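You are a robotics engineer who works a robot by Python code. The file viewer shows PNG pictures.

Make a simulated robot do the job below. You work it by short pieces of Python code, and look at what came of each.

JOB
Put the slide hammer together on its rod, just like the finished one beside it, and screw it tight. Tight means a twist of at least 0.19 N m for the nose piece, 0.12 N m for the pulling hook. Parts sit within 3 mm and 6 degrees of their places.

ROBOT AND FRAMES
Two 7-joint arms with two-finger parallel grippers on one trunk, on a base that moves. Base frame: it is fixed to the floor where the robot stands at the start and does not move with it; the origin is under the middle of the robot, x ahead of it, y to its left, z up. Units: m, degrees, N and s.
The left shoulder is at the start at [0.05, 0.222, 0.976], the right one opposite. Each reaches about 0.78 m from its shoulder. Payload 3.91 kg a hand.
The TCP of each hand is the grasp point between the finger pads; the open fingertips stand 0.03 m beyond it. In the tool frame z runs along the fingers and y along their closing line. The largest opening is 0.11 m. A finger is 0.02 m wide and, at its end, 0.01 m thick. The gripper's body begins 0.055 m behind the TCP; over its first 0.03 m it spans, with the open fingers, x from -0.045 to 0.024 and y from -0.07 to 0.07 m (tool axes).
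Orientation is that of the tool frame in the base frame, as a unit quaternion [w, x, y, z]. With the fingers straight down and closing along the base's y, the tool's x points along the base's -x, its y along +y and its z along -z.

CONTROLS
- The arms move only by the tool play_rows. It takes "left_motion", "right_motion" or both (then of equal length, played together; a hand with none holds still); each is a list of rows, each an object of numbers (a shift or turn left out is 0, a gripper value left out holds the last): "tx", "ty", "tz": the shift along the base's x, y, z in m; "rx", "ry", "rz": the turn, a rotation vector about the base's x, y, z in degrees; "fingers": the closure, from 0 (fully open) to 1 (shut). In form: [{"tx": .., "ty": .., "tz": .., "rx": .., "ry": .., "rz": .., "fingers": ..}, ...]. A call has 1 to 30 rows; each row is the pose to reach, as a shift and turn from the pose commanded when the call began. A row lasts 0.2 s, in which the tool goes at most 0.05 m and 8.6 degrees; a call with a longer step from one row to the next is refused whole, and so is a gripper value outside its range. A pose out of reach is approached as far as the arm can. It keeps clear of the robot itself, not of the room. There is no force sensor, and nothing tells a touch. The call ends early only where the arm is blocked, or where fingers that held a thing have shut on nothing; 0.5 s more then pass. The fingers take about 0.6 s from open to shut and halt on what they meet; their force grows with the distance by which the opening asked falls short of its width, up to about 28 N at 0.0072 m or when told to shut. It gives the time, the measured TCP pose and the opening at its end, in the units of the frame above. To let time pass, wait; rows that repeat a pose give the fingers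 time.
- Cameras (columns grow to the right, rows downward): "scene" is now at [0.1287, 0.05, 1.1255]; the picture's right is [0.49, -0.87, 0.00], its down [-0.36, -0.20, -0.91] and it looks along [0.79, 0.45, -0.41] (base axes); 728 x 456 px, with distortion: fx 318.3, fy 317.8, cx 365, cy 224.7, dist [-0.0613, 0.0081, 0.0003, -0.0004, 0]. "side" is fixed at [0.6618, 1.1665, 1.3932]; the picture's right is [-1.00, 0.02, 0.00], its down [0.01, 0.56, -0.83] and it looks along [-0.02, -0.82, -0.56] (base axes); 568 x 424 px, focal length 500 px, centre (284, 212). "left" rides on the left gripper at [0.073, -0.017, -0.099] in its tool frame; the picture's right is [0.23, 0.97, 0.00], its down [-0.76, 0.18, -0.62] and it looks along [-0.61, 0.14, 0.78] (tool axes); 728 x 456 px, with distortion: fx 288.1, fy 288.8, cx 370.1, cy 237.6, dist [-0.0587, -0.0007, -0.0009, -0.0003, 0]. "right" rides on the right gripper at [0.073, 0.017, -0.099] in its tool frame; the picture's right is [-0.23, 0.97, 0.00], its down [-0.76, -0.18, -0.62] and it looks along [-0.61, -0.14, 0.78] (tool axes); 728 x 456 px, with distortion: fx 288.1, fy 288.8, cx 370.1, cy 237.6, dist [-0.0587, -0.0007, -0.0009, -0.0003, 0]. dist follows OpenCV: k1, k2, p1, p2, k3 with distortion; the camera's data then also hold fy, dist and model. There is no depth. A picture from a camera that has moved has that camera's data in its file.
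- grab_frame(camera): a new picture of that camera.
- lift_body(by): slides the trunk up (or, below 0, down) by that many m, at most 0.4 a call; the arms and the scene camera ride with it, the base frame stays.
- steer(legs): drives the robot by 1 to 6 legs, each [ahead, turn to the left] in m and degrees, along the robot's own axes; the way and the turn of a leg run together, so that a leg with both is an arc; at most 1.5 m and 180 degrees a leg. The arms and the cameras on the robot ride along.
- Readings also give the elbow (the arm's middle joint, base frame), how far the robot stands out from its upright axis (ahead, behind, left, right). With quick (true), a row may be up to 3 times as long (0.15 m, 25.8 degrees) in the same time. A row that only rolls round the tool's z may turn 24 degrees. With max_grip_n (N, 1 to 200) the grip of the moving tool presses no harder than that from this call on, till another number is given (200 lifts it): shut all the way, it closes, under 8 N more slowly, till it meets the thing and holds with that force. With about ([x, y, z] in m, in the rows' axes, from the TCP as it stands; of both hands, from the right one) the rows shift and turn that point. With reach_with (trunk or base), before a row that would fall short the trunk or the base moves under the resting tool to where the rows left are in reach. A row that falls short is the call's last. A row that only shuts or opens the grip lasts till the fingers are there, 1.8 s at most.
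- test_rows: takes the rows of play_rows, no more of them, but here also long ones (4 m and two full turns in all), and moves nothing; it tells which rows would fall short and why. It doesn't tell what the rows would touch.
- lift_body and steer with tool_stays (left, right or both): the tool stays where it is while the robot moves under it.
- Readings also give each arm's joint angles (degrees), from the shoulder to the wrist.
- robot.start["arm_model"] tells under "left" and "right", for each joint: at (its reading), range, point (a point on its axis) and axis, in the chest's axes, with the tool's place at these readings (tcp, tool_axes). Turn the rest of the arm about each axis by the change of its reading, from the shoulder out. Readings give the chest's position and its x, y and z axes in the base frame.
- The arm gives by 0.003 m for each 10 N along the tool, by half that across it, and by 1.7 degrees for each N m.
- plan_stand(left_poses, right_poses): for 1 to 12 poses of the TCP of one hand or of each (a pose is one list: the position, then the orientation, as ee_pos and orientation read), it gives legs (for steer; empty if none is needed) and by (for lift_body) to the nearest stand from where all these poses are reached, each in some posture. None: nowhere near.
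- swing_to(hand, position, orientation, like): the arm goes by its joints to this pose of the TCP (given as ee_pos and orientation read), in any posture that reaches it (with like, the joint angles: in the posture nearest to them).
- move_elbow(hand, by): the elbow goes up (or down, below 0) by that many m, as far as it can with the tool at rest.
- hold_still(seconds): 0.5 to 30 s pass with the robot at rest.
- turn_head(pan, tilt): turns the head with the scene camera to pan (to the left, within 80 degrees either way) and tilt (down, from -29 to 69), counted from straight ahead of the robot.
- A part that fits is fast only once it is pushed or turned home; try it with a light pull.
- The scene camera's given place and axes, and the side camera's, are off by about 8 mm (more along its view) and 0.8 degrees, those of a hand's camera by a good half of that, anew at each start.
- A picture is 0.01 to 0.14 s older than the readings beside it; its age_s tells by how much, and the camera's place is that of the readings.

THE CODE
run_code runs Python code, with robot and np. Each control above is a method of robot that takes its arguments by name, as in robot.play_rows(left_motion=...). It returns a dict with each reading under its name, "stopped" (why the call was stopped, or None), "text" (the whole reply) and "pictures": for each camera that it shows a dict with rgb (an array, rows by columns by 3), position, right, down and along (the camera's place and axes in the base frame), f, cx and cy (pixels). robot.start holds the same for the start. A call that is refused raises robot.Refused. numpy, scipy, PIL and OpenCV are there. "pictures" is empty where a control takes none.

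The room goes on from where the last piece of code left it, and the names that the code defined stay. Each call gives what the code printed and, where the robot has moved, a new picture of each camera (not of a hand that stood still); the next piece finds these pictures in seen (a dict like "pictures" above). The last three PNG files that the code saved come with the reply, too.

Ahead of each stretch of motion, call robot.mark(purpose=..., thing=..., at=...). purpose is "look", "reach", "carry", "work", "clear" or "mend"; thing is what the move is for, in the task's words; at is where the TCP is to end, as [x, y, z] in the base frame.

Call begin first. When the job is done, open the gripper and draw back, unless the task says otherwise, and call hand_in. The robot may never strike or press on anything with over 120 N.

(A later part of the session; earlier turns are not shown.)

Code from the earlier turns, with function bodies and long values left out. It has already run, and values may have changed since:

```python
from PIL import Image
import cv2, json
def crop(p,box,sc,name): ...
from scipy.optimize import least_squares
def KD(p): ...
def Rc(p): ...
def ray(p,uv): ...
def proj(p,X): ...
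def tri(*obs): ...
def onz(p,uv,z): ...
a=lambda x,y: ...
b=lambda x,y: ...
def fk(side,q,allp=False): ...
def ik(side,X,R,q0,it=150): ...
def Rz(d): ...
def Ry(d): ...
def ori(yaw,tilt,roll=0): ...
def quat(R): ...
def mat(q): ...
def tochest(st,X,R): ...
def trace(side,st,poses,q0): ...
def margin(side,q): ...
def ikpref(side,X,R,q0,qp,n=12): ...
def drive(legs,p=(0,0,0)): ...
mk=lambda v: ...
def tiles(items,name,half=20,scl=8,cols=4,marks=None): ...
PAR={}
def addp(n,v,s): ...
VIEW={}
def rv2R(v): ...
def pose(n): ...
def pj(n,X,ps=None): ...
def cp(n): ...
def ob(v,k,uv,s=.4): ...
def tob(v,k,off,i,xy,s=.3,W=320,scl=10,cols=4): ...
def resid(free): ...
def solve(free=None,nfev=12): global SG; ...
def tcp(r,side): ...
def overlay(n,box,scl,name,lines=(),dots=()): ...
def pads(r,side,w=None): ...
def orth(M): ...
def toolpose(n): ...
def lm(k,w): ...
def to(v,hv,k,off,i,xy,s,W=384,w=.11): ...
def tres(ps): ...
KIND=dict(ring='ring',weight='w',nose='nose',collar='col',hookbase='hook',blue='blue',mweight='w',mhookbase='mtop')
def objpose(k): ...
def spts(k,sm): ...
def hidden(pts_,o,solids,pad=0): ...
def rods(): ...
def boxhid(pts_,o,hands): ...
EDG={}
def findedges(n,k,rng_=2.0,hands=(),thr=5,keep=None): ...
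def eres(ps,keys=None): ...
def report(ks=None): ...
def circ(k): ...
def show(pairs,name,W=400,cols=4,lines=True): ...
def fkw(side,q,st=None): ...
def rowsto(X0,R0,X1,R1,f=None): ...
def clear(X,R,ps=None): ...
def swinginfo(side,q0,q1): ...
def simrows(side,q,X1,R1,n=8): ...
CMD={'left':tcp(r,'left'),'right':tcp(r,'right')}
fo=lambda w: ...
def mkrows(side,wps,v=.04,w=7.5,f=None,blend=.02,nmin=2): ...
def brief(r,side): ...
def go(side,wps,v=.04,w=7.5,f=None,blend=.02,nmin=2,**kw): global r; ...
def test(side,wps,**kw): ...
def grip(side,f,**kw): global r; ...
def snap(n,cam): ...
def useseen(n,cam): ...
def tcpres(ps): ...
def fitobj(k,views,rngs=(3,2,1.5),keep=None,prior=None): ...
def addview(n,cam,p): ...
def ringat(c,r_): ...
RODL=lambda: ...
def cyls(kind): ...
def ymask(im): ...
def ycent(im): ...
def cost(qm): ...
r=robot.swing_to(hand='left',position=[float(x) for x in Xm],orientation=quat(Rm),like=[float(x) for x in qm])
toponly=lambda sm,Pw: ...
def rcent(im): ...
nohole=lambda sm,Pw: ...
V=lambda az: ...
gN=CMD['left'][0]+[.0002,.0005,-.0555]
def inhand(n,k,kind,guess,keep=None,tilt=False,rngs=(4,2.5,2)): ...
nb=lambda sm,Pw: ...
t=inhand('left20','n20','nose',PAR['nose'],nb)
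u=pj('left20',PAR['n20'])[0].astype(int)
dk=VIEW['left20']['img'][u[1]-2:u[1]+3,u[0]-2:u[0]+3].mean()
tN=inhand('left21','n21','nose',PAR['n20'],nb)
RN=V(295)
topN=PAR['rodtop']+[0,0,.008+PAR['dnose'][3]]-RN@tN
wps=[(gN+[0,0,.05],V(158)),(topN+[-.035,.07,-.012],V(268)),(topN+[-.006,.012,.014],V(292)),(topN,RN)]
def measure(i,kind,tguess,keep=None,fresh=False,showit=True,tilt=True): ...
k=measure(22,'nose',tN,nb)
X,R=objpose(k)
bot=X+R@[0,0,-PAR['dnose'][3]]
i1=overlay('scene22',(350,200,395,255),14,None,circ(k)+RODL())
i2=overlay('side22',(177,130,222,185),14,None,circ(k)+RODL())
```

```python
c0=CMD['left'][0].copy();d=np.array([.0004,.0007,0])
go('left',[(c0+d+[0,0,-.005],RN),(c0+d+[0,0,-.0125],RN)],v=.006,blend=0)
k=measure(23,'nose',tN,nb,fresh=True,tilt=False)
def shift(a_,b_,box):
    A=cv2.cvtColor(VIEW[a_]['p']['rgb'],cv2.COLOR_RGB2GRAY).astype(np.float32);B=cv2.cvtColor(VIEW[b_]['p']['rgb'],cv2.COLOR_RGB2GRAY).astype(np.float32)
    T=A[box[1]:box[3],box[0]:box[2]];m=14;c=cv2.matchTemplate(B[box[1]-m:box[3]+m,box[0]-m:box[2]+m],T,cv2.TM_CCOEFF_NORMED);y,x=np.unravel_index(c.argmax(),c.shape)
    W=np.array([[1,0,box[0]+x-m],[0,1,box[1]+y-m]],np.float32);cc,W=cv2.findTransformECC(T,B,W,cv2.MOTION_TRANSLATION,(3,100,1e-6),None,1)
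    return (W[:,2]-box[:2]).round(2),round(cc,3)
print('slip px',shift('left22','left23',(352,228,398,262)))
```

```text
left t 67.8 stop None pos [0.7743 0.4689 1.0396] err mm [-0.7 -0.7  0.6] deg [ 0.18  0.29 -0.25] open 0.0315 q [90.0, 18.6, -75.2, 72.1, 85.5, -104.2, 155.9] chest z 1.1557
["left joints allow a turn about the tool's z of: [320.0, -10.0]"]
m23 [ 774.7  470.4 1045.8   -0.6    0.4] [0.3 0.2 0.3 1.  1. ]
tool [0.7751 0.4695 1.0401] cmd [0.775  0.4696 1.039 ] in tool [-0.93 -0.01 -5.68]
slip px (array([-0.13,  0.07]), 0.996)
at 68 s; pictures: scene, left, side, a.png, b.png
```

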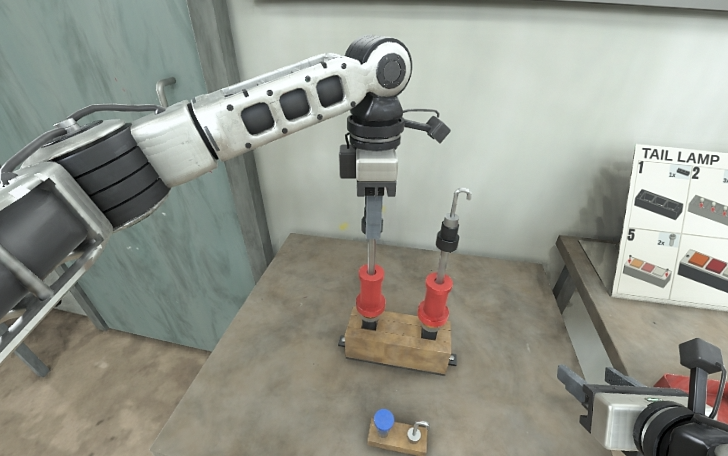

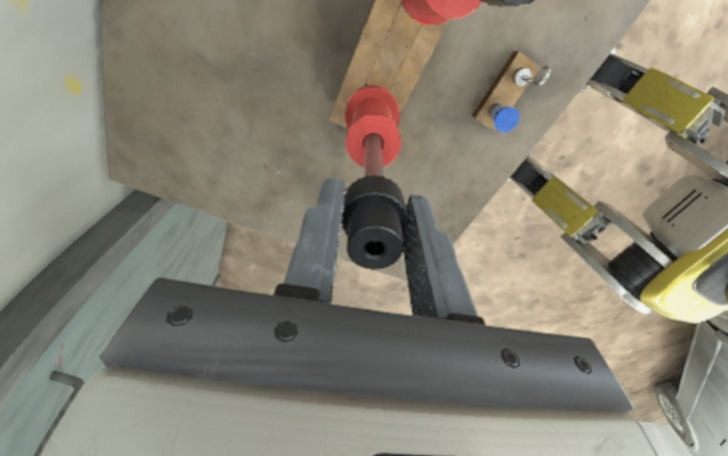

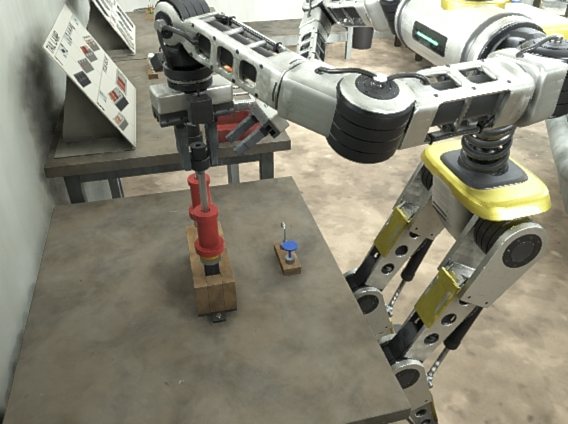

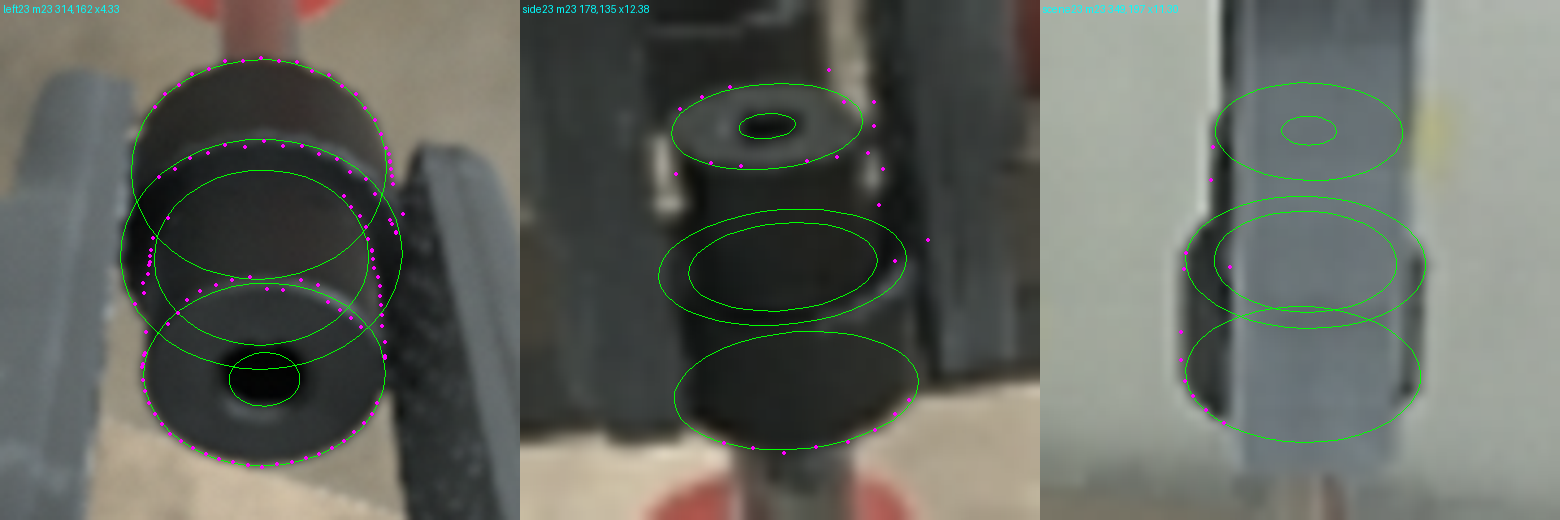

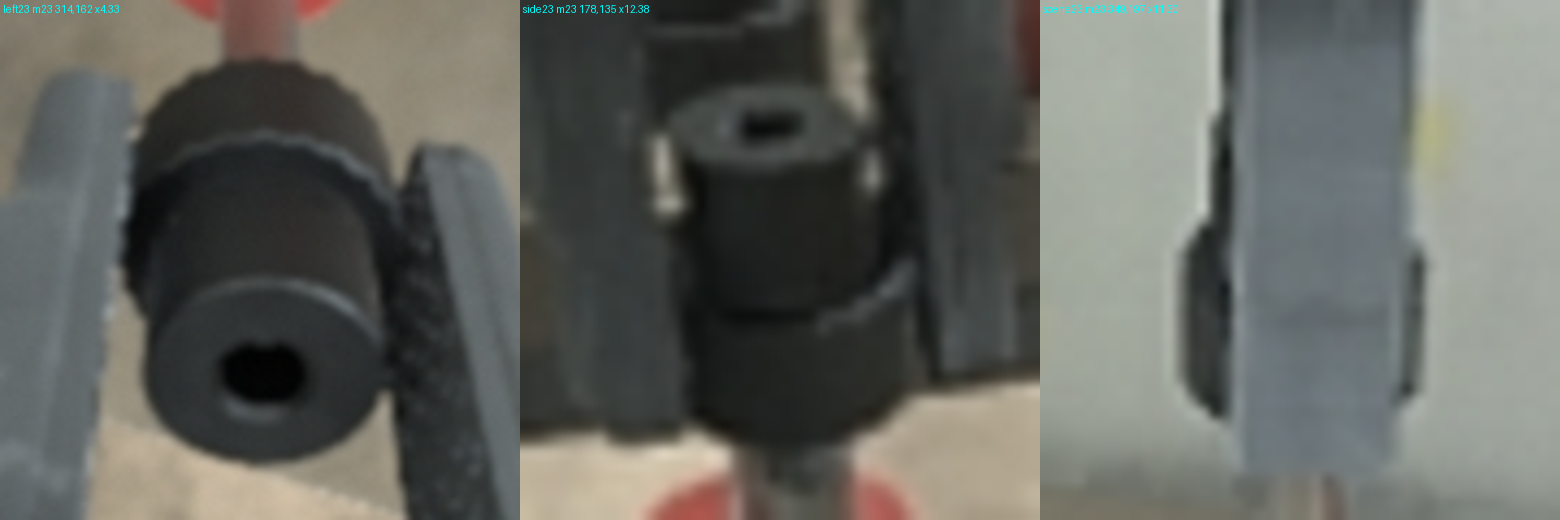

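```python
HB=(166,62,212,112)
print('22->23 hand px',shift('side22','side23',HB),'px per mm',(pj('side22',[.775,.47,1.129])-pj('side22',[.775,.47,1.13])))
c0=CMD['left'][0].copy()
go('left',[(c0+[0,0,-.004],RN)],v=.004)
k=measure(24,'nose',tN,nb,fresh=True,tilt=False,showit=False)
print('slip px',shift('left22','left24',(352,228,398,262)),'hand px',shift('side23','side24',HB))
```

```text
22->23 hand px (array([0.27, 8.68]), 0.963) px per mm [[0.074  0.6661]]
left t 68.7 stop None pos [0.7745 0.4698 1.0354] err mm [-0.5  0.2  0.4] deg [ 0.03  0.25 -0.25] open 0.0316 q [89.6, 18.7, -75.4, 72.2, 85.2, -103.9, 156.0] chest z 1.1557
["left joints allow a turn about the tool's z of: [320.0, -10.0]"]
m24 [ 775.1  470.4 1041.4   -0.5    0.3] [0.2 0.2 0.2 1.  1. ]
tool [0.7754 0.4695 1.0358] cmd [0.775  0.4696 1.035 ] in tool [-0.95 -0.02 -5.59]
slip px (array([-0.13, -0.15]), 0.993) hand px (array([0.45, 2.81]), 0.947)
at 69 s; pictures: scene, left, side
```

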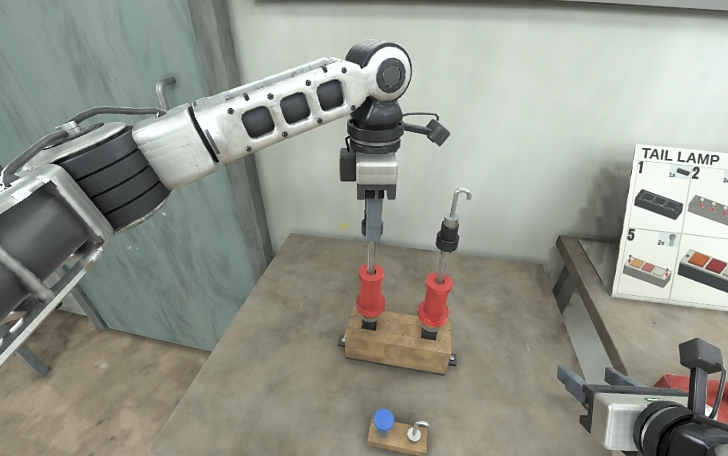

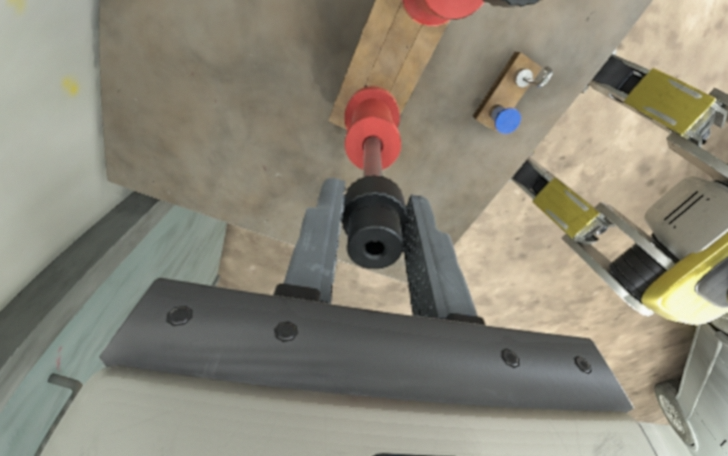

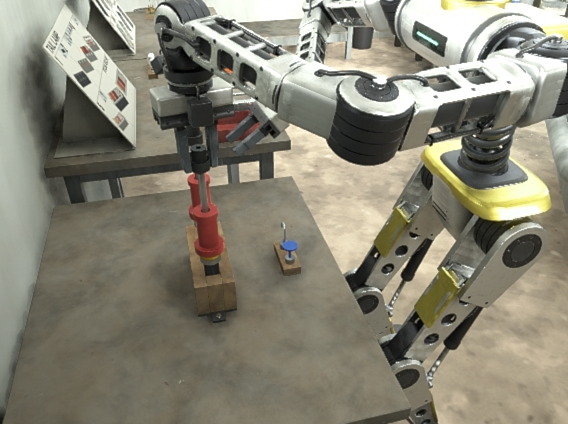

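```python
c0=CMD['left'][0].copy()
go('left',[(c0+[0,0,-.004],RN)],v=.004)
k=measure(25,'nose',tN,nb,fresh=True,tilt=False,showit=False)
print('slip px',shift('left22','left25',(352,228,398,262)),'hand px',shift('side24','side25',HB))
```

```text
left t 69.6 stop None pos [0.7739 0.4702 1.0353] err mm [-1.1  0.6  4.3] deg [ 0.06  0.1  -0.25] open 0.0315 q [89.4, 18.9, -75.3, 72.7, 85.0, -103.8, 156.1] chest z 1.1553
["left joints allow a turn about the tool's z of: [320.0, -10.0]"]
m25 [ 774.   469.9 1041.    -0.6    0.1] [0.2 0.2 0.2 1.  1. ]
tool [0.7744 0.4691 1.0353] cmd [0.775  0.4696 1.031 ] in tool [-0.89 -0.07 -5.64]
slip px (array([-0.13, -0.14]), 0.993) hand px (array([ 0.88, -0.16]), 0.966)
at 70 s; pictures: scene, side
```

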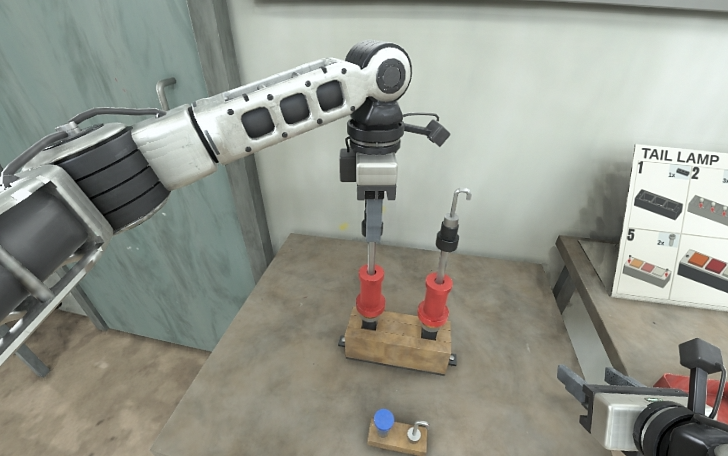

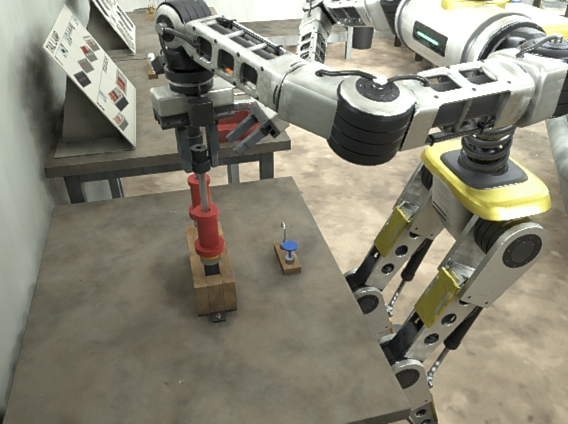

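```python
def turnrows(deg,dz=0,first=(0,0,0),step=22,f=None):
    n=2
    while True:
        k_=np.arange(n)+.5;pr=np.minimum(1,np.minimum(k_,n-k_)/1.8+.08)
        if pr.sum()*step>=abs(deg):break
        n+=1
    fr=np.cumsum(pr)/pr.sum()
    rows=[dict(tx=float(first[0]),ty=float(first[1]),tz=float(first[2]+dz*x),rz=float(deg*x)) for x in fr]
    if f is not None:
        for x in rows:x['fingers']=float(f)
    return rows
def turn(deg,dz=0,first=(0,0,0),step=22,f=None,about=None,**kw):
    global r
    rows=turnrows(deg,dz,first,step,f);a_=np.zeros(3)
    if about is not None:kw['about']=[float(x) for x in about];a_=np.array(about)
    r=robot.play_rows(left_motion=rows,**kw);X,R=CMD['left'];CMD['left']=(X+np.array(first)+[0,0,dz]+a_-Rz(deg)@a_,Rz(deg)@R);brief(r,'left')
t=robot.test_rows(left_motion=turnrows(-310,-.002,(0,0,.0015)))['text'];print(t)
if 'every row' in t:
    robot.mark(purpose="work",thing="nose piece",at=[.775,.4696,1.029])
    try: turn(-310,-.002,(-.0003,0,.0015),about=RN@[-.0006,0,0])
    except robot.Refused as e: print('refused',e)
```

```text
every row is in reach
left t 73.3 stop None pos [0.7761 0.4706 1.0332] err mm [1.1 0.6 2.7] deg [-0.11  0.01 -0.29] open 0.0315 q [91.5, 19.2, -78.5, 72.2, 87.8, -101.9, -154.1] chest z 1.154
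["left joints allow a turn about the tool's z of: [10.0, -320.0]"]
at 73 s; pictures: scene, left, side
```

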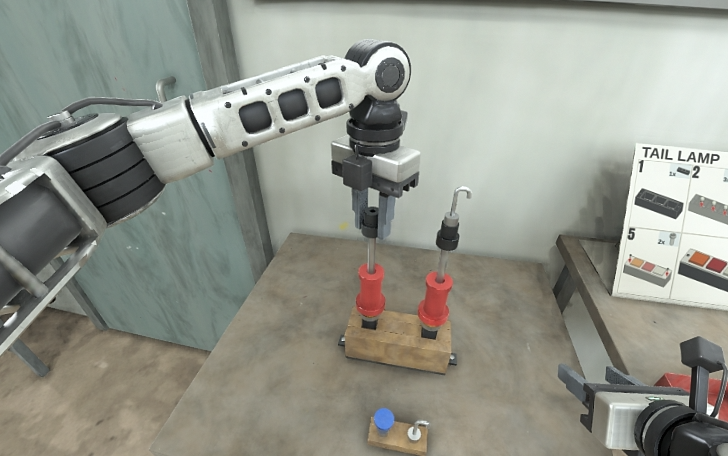

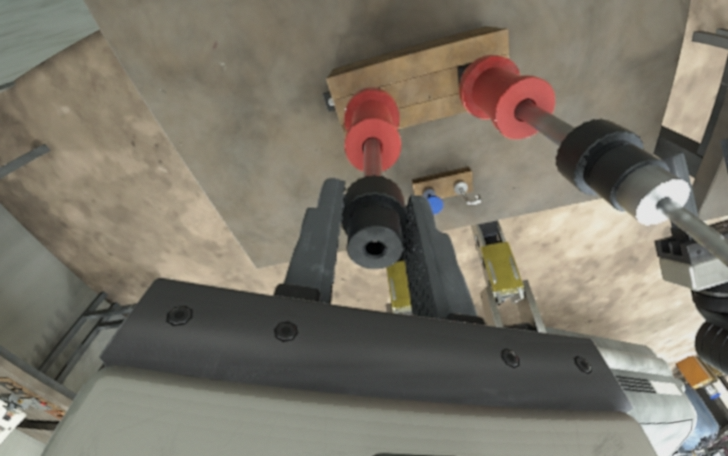

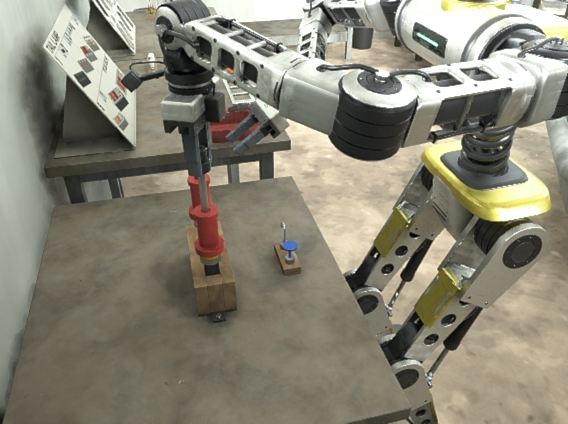

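```python
k=measure(26,'nose',tN,nb,fresh=False,tilt=False)
print('slip px',shift('left22','left26',(352,228,398,262)))
def strip(ns,box,scl,name,gam=1.):
    ims=[np.array(Image.fromarray((255*(VIEW[n]['p']['rgb']/255.)**gam).astype(np.uint8)).crop(box).resize(((box[2]-box[0])*scl,(box[3]-box[1])*scl),Image.BICUBIC)) for n in ns];Image.fromarray(np.hstack(ims)).save(name)
strip(['left25','left26'],(335,165,415,275),8,'c.png',.6)
print('model nose top',PAR['mhookbase'][2]-PAR['dhook'][1])
```

```text
m26 [ 774.7  469.9 1039.7   -0.2    0.2] [0.2 0.1 0.2 1.  1. ]
tool [0.7751 0.4697 1.0335] cmd [0.775  0.47   1.0305] in tool [-0.43 -0.13 -6.15]
slip px (array([-0.56,  1.4 ]), 0.777)
model nose top 1.034510291224833
at 73 s; pictures: a.png, b.png, c.png
```

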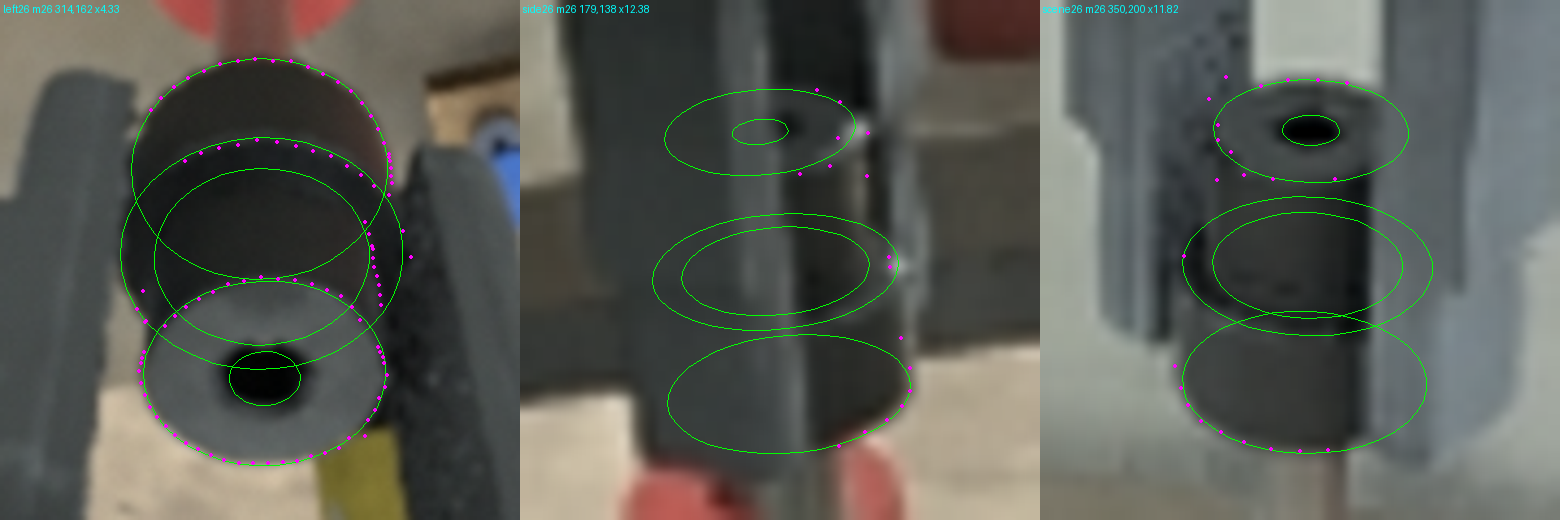

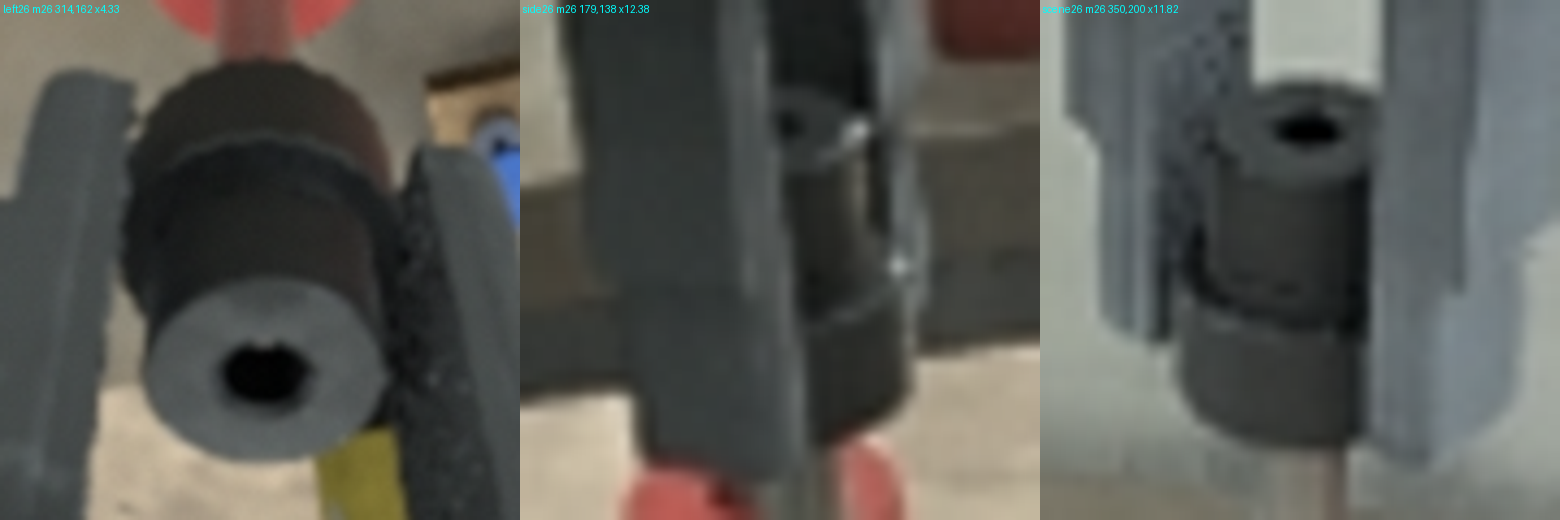

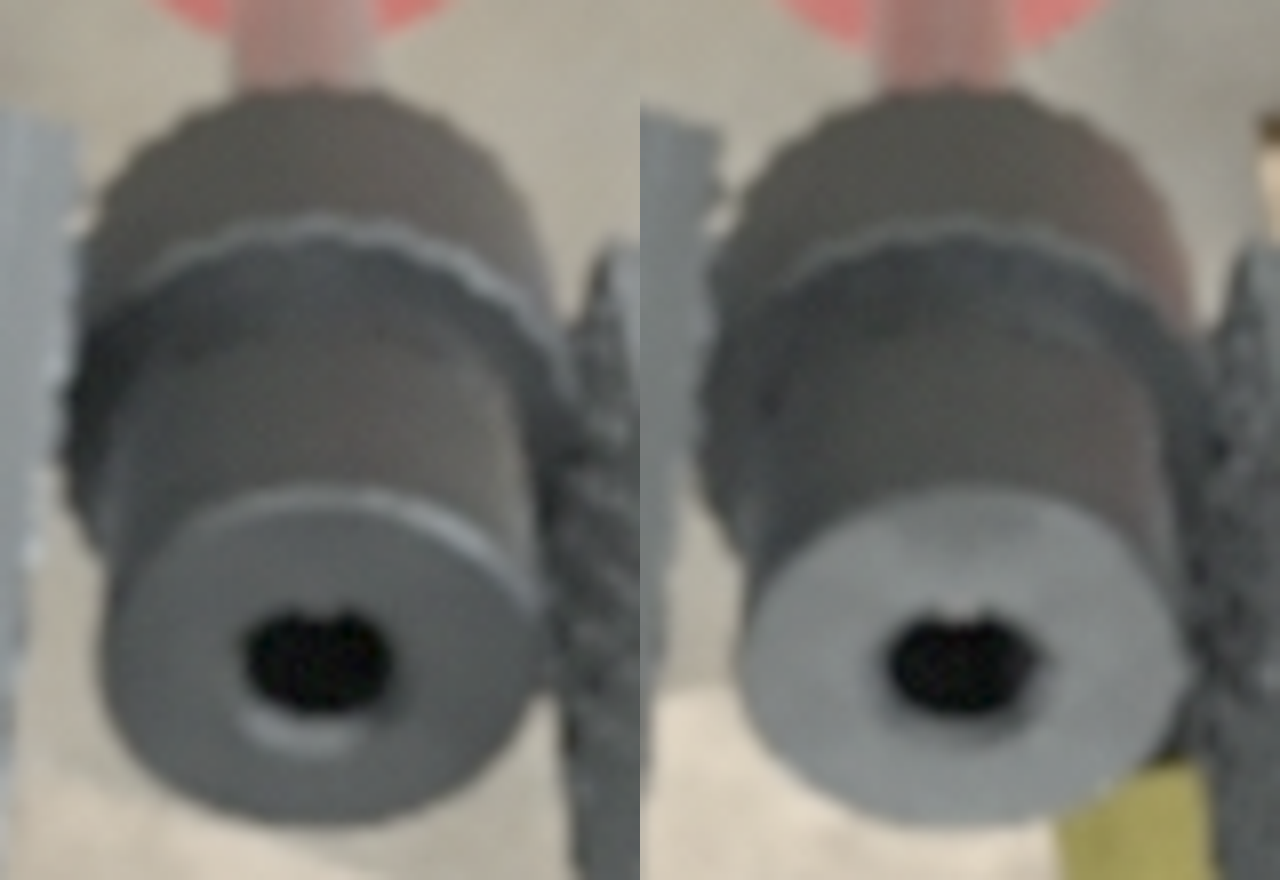

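```python
TBL=np.array([[.455,.708],[.613,.002],[1.16,.125],[1.01,.83]],np.float32)
def relrot(a_,b_):
    A=cv2.cvtColor(VIEW[a_]['p']['rgb'],cv2.COLOR_RGB2GRAY);B=cv2.cvtColor(VIEW[b_]['p']['rgb'],cv2.COLOR_RGB2GRAY)
    m=np.full(A.shape,255,np.uint8);cv2.fillPoly(m,[np.array([[20,456],[140,265],[215,255],[285,155],[470,175],[540,310],[610,325],[680,456]])],0)
    B=np.clip(B*(A[m>0].mean()/B[m>0].mean()),0,255).astype(np.uint8);A=cv2.GaussianBlur(A,(0,0),.8);B=cv2.GaussianBlur(B,(0,0),.8)
    p0=cv2.goodFeaturesToTrack(A,500,.002,9,mask=m);p1,st_,er=cv2.calcOpticalFlowPyrLK(A,B,p0,None,winSize=(21,21),maxLevel=2,criteria=(3,50,1e-4))
    ok=st_[:,0]>0;p0=p0[ok,0]+.5;p1=p1[ok,0]+.5;c=cp(a_);Xs=[]
    for u in p0:
        X=onz(c,u,.721)
        if cv2.pointPolygonTest(TBL,(float(X[0]),float(X[1])),False)<0:X=onz(c,u,0.)
        Xs.append(X)
    Xs=np.array(Xs);o,R=pose(a_);T,_=toolpose(a_)
    def f(x):
        Q=rv2R(x[3:]/1000);return (pj(a_,Xs,(T+Q@(o-T)+x[:3]/1000,Q@R))-p1).ravel()
    s=least_squares(f,np.zeros(6),loss='cauchy',f_scale=.15);return s.x[:3].round(2),np.degrees(s.x[3:]/1000).round(3),round(float(np.median(np.abs(s.fun))),2)
def stroke(i,kind,tg,keep,back,fwd,dz,N_,wopen,first=(0,0,0),dzb=0,prev=None):
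    grip('left',fo(wopen));snap('left%so'%i,'left')
    if prev:print('spring-back on release',relrot(prev,'left%so'%i))
    turn(back,dzb,first)
    grip('left',1,max_grip_n=N_);measure('%sa'%i,kind,tg,keep,fresh=True,showit=False,tilt=False)
    turn(-fwd,dz);return measure('%sb'%i,kind,tg,keep,fresh=True,tilt=False)
def prune():
    for k in [k for k in PAR if k[0] in 'mn' and k[1].isdigit()]:
        for key in [q_ for q_ in EDG if q_[1]==k]:EDG.pop(key)
prune()
k=stroke(27,'nose',np.array([0,0,-.0075]),nb,318,322,-.002,15,.046,first=(-.0004,0,0),dzb=.001,prev='left26')
strip(['left27a','left27b'],(335,165,415,280),8,'c.png',.6)
```

```text
left t 73.8 stop None pos [0.7755 0.4695 1.0295] err mm [ 0.5 -0.5 -1. ] deg [0.01 0.11 0.07] open 0.0466 q [91.1, 19.3, -78.6, 72.5, 87.6, -101.6, -153.6] chest z 1.154
["left joints allow a turn about the tool's z of: [10.0, -320.0]"]
spring-back on release (array([ 0.29,  0.11, -3.85]), array([0.039, 0.077, 0.281]), 0.34)
left t 77.5 stop None pos [0.7746 0.4709 1.0313] err mm [-0.   0.9 -0.2] deg [0.01 0.26 0.18] open 0.0466 q [88.3, 18.9, -74.3, 72.8, 84.0, -104.1, 164.5] chest z 1.157
["left joints allow a turn about the tool's z of: [330.0, -10.0]"]
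left t 78.5 stop None pos [0.7739 0.4698 1.0309] err mm [-0.7 -0.2 -0.6] deg [ 0.05 -0.16 -0.07] open 0.0312 q [88.3, 19.1, -74.3, 73.3, 83.7, -104.0, 164.5] chest z 1.157
["left joints allow a turn about the tool's z of: [330.0, -10.0]"]
m27a [ 774.4  469.8 1039.4    0.3    0.5] [0.2 0.2 0.2 1.  1. ]
tool [0.7739 0.4702 1.0314] cmd [0.7746 0.47   1.0315] in tool [ 0.61 -0.23 -7.98]
left t 82.3 stop None pos [0.775  0.4704 1.0292] err mm [ 0.4  0.4 -0.3] deg [ 0.04  0.23 -0.11] open 0.0311 q [91.8, 19.4, -79.8, 72.4, 88.5, -101.1, -157.7] chest z 1.1529
["left joints allow a turn about the tool's z of: [10.0, -330.0]"]
m27b [ 775.8  470.1 1037.7   -0.5    0.3] [0.2 0.1 0.2 1.  1. ]
tool [0.7754 0.4701 1.0299] cmd [0.7746 0.47   1.0295] in tool [ 0.41 -0.16 -7.83]
at 82 s; pictures: scene, left, side, a.png, b.png, c.png
```

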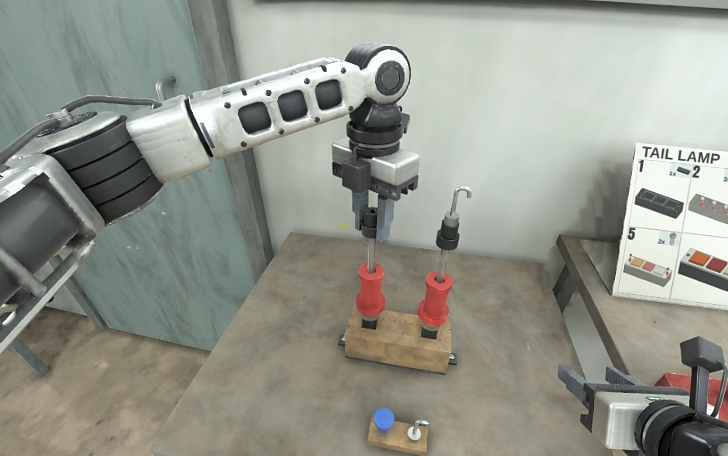

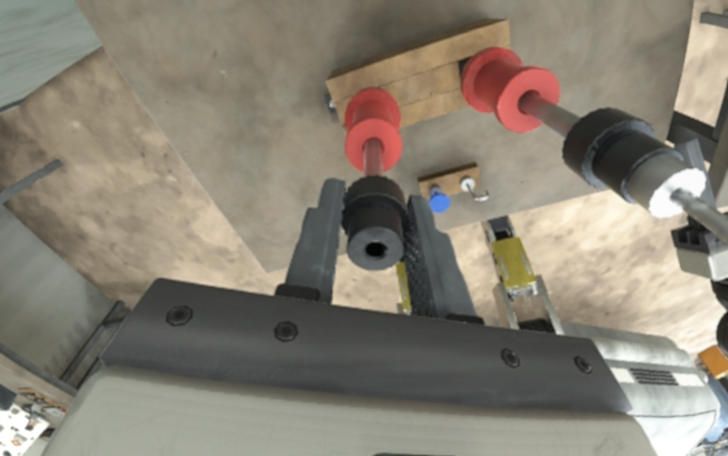

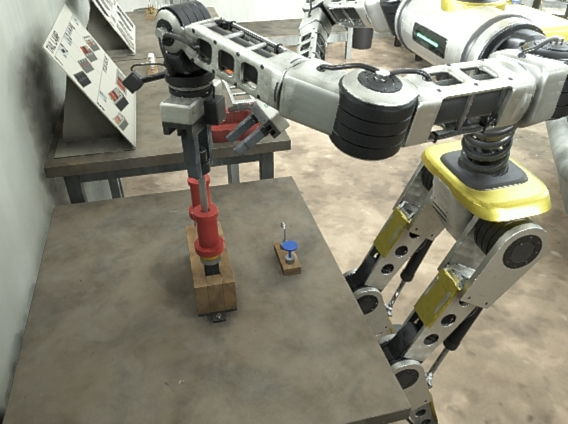

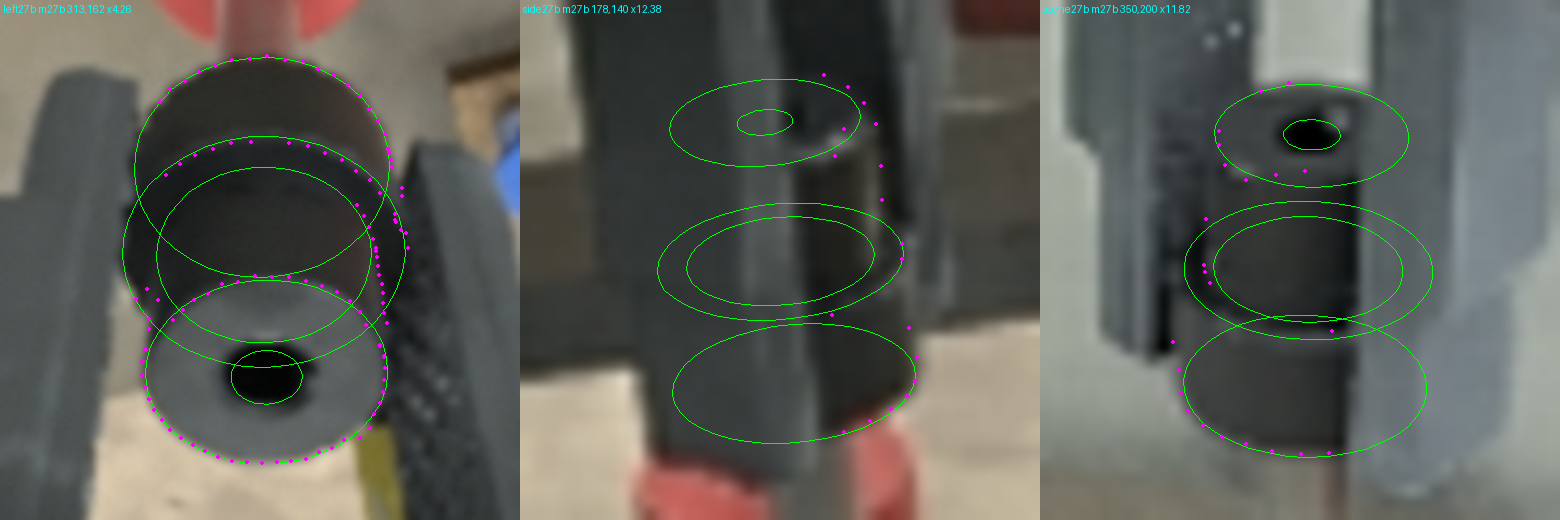

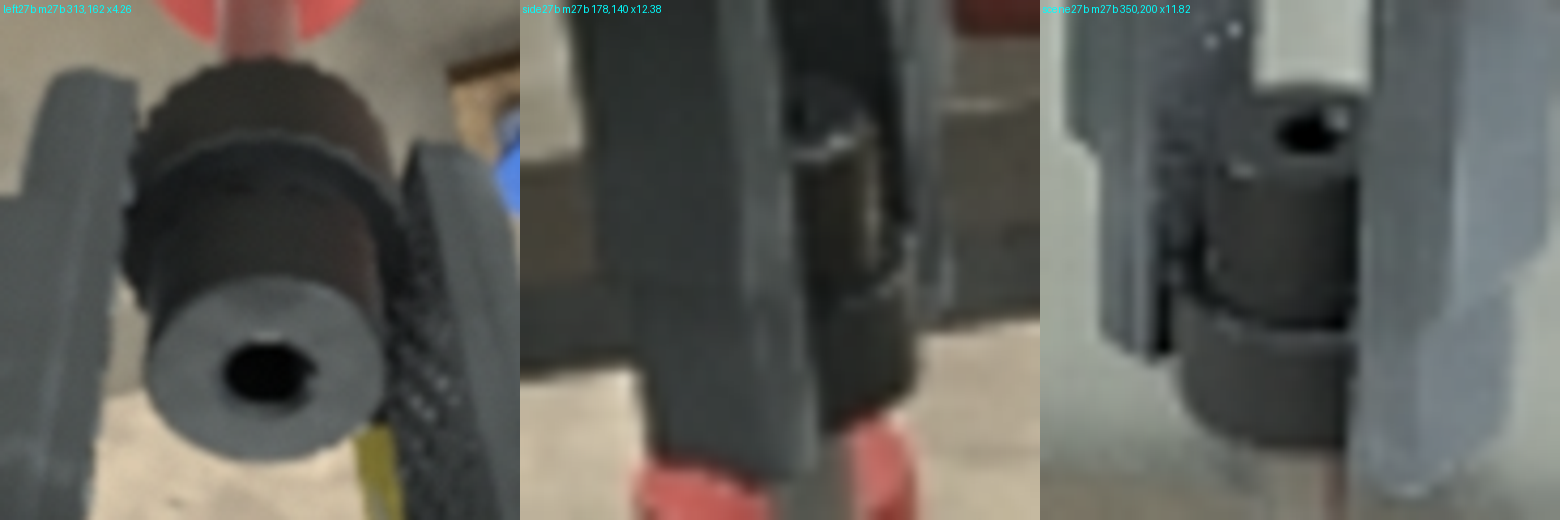

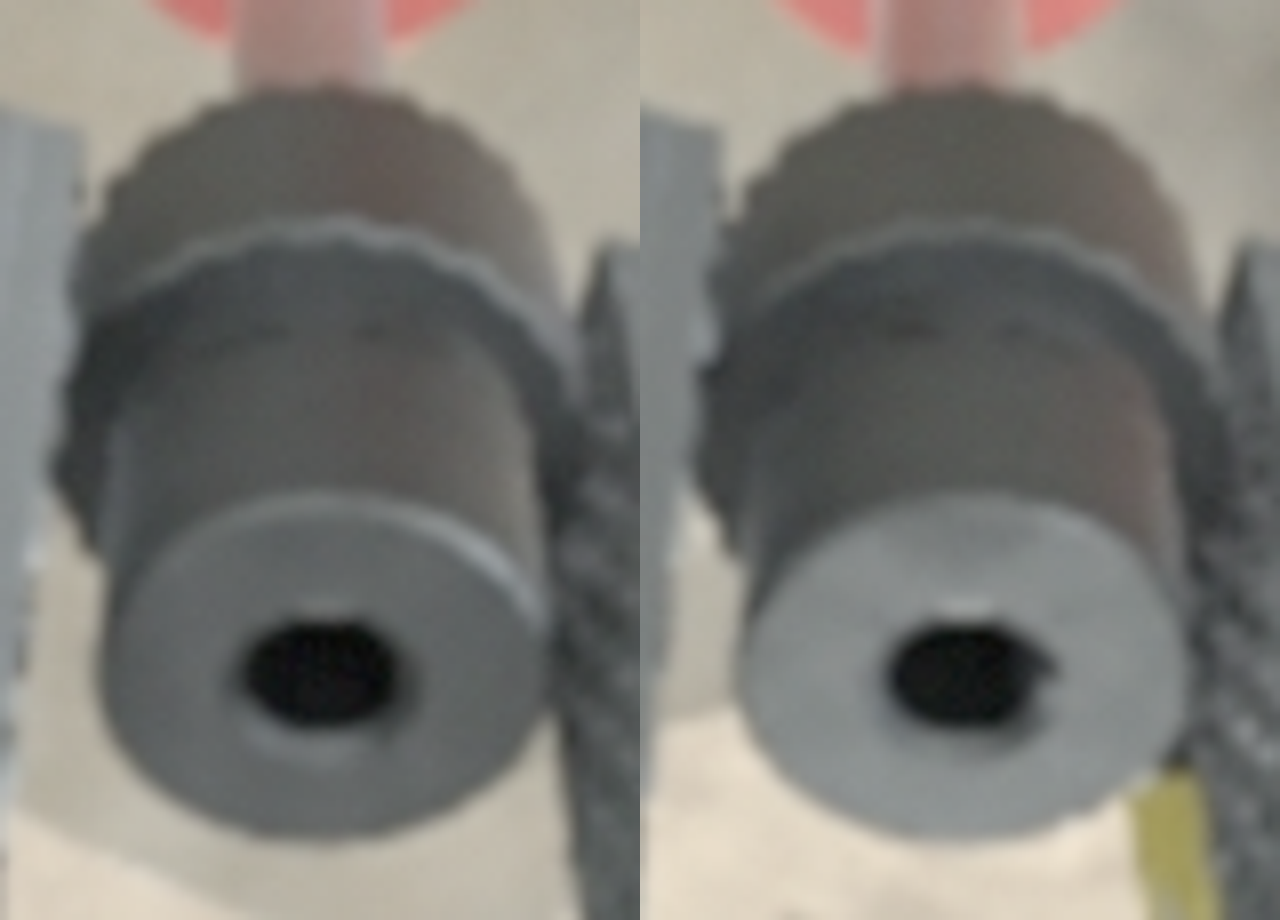

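```python
prune()
k=stroke(28,'nose',np.array([0,0,-.0075]),nb,322,322,-.0018,18,.046,first=(-.0001,0,0),dzb=.0,prev='left27b')
strip(['left28a','left28b'],(335,165,415,280),8,'c.png',.6)
import os;os.remove('b.png')
```

```text
left t 82.8 stop None pos [0.7758 0.4706 1.0288] err mm [ 1.2  0.6 -0.7] deg [ 0.06  0.34 -0.11] open 0.0462 q [91.7, 19.5, -79.8, 72.5, 88.5, -101.0, -157.7] chest z 1.1529
["left joints allow a turn about the tool's z of: [10.0, -330.0]"]
spring-back on release (array([ 0.4 ,  0.1 , -1.87]), array([ 0.004,  0.127, -0.794]), 0.25)
left t 86.7 stop None pos [0.7746 0.4707 1.0291] err mm [ 0.1  0.7 -0.4] deg [ 0.05 -0.16  0.03] open 0.0462 q [88.1, 19.1, -74.2, 73.3, 83.6, -103.9, 164.5] chest z 1.1557
["left joints allow a turn about the tool's z of: [330.0, -10.0]"]
left t 87.8 stop None pos [0.7751 0.471  1.029 ] err mm [ 0.6  1.  -0.5] deg [-0.1   0.05  0.03] open 0.0306 q [88.1, 18.9, -74.2, 72.9, 83.8, -104.0, 164.3] chest z 1.1557
["left joints allow a turn about the tool's z of: [330.0, -10.0]"]
m28a [ 775.7  470.2 1038.2   -0.3    0.9] [0.2 0.2 0.3 1.  1.1]
tool [0.7753 0.4704 1.0294] cmd [0.7745 0.47   1.0295] in tool [ 0.34 -0.11 -8.84]
left t 91.6 stop None pos [0.7744 0.47   1.0268] err mm [-0.1  0.  -0.9] deg [ 0.    0.   -0.23] open 0.0306 q [90.8, 19.6, -78.9, 73.2, 87.3, -101.2, -157.3] chest z 1.1552
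["left joints allow a turn about the tool's z of: [10.0, -330.0]"]
m28b [ 775.4  469.6 1036.1   -0.3    0.1] [0.2 0.1 0.2 1.  1. ]
tool [0.7751 0.4697 1.0272] cmd [0.7745 0.47   1.0277] in tool [ 0.31 -0.12 -8.81]
at 92 s; pictures: scene, side, a.png, c.png
```

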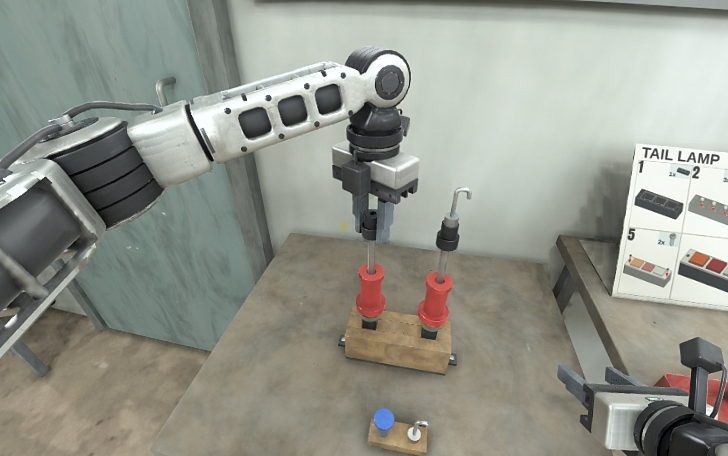

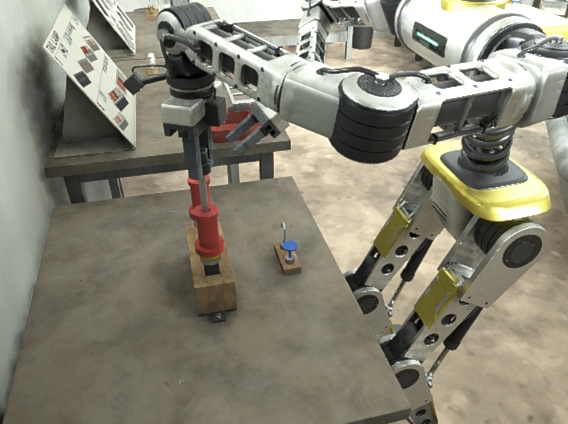

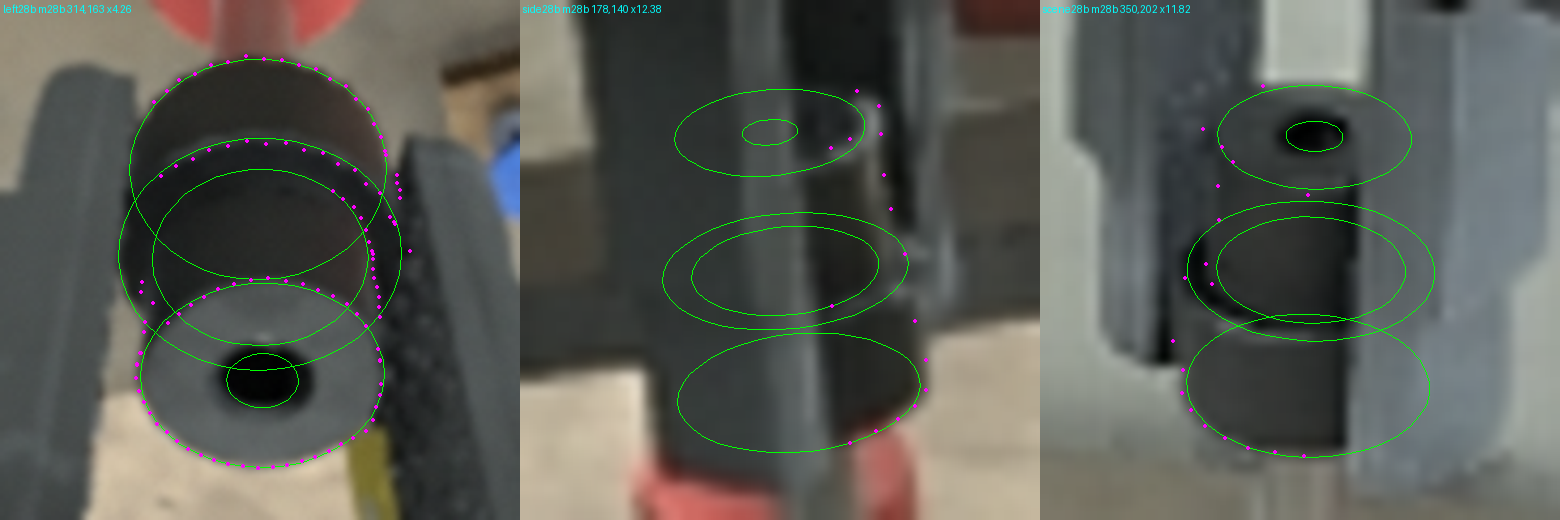

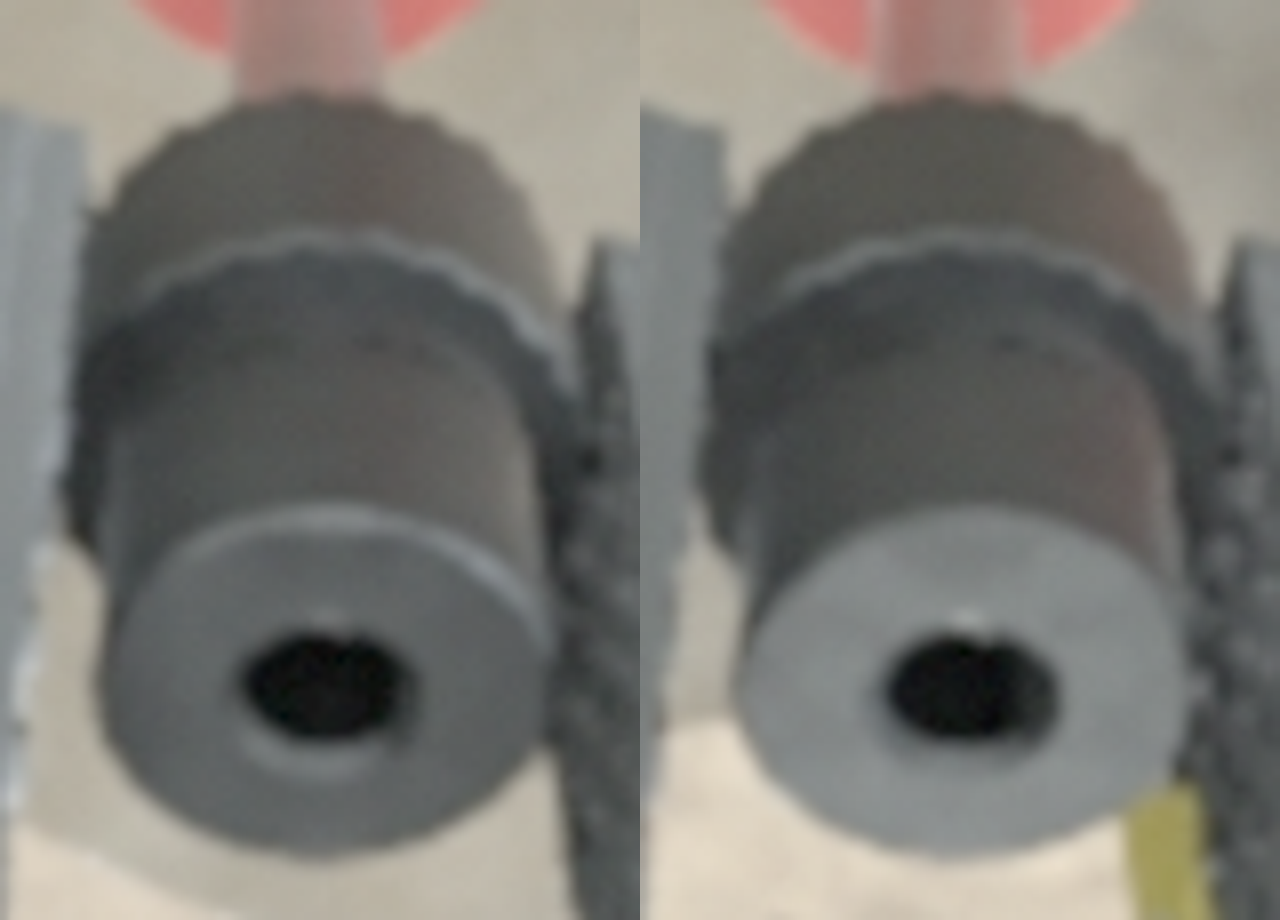

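```python
prune();snap('left28c','left')
k=stroke(29,'nose',np.array([0,0,-.008]),nb,322,316,-.0016,20,.046,first=(.0002,0,0),dzb=.0005,prev='left28c')
snap('left29c','left')
turn(-7.5,step=5)
k=measure('29d','nose',np.array([0,0,-.008]),nb,fresh=True,tilt=False,showit=False)
strip(['left29a','left29c','left29d'],(340,165,410,280),7,'c.png',.6)
os.remove('b.png')
```

```text
left t 92.1 stop None pos [0.7744 0.47   1.0268] err mm [-0.1  0.  -0.9] deg [ 0.    0.   -0.23] open 0.0459 q [90.8, 19.6, -78.9, 73.2, 87.3, -101.2, -157.4] chest z 1.1552
["left joints allow a turn about the tool's z of: [10.0, -330.0]"]
spring-back on release (array([-0.05, -0.25, -0.04]), array([-0.004, -0.013, -1.22 ]), 0.28)
left t 95.9 stop None pos [0.7744 0.4704 1.028 ] err mm [-0.3  0.4 -0.2] deg [ 0.1  -0.05  0.18] open 0.0459 q [88.0, 19.0, -74.2, 73.1, 83.7, -104.0, 164.5] chest z 1.1557
["left joints allow a turn about the tool's z of: [330.0, -10.0]"]
left t 96.9 stop None pos [0.7742 0.4701 1.028 ] err mm [-0.5  0.1 -0.2] deg [ 0.1  -0.05  0.18] open 0.0316 q [88.0, 19.0, -74.2, 73.1, 83.7, -104.0, 164.5] chest z 1.1557
["left joints allow a turn about the tool's z of: [330.0, -10.0]"]
m29a [ 775.   469.3 1036.3    0.     0.8] [0.2 0.2 0.3 1.  1.1]
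tool [0.7749 0.4693 1.0286] cmd [0.7747 0.47   1.0282] in tool [-0.03 -0.01 -7.77]
left t 100.5 stop None pos [0.7737 0.4704 1.0258] err mm [-1.   0.4 -0.8] deg [ 0.01  0.11 -0.21] open 0.0316 q [90.7, 19.7, -79.3, 72.9, 87.6, -100.7, -151.8] chest z 1.1563
["left joints allow a turn about the tool's z of: [20.0, -320.0]"]
m29b [ 776.3  470.6 1034.1   -0.6   -0. ] [0.2 0.2 0.2 1.  1. ]
tool [0.7756 0.4707 1.0255] cmd [0.7747 0.47   1.0266] in tool [ 0.7  -0.11 -8.53]
left t 101.3 stop None pos [0.7736 0.4702 1.0258] err mm [-1.1  0.2 -0.8] deg [-0.09  0.13 -0.01] open 0.0316 q [90.6, 19.7, -79.2, 73.0, 87.4, -100.8, -159.0] chest z 1.1563
["left joints allow a turn about the tool's z of: [10.0, -330.0]"]
m29d [ 776.   470.4 1034.4   -0.4    0.2] [0.2 0.1 0.2 1.  1. ]
tool [0.7755 0.4704 1.0262] cmd [0.7747 0.47   1.0266] in tool [ 0.47 -0.1  -8.19]
at 101 s; pictures: scene, side, a.png, c.png
```

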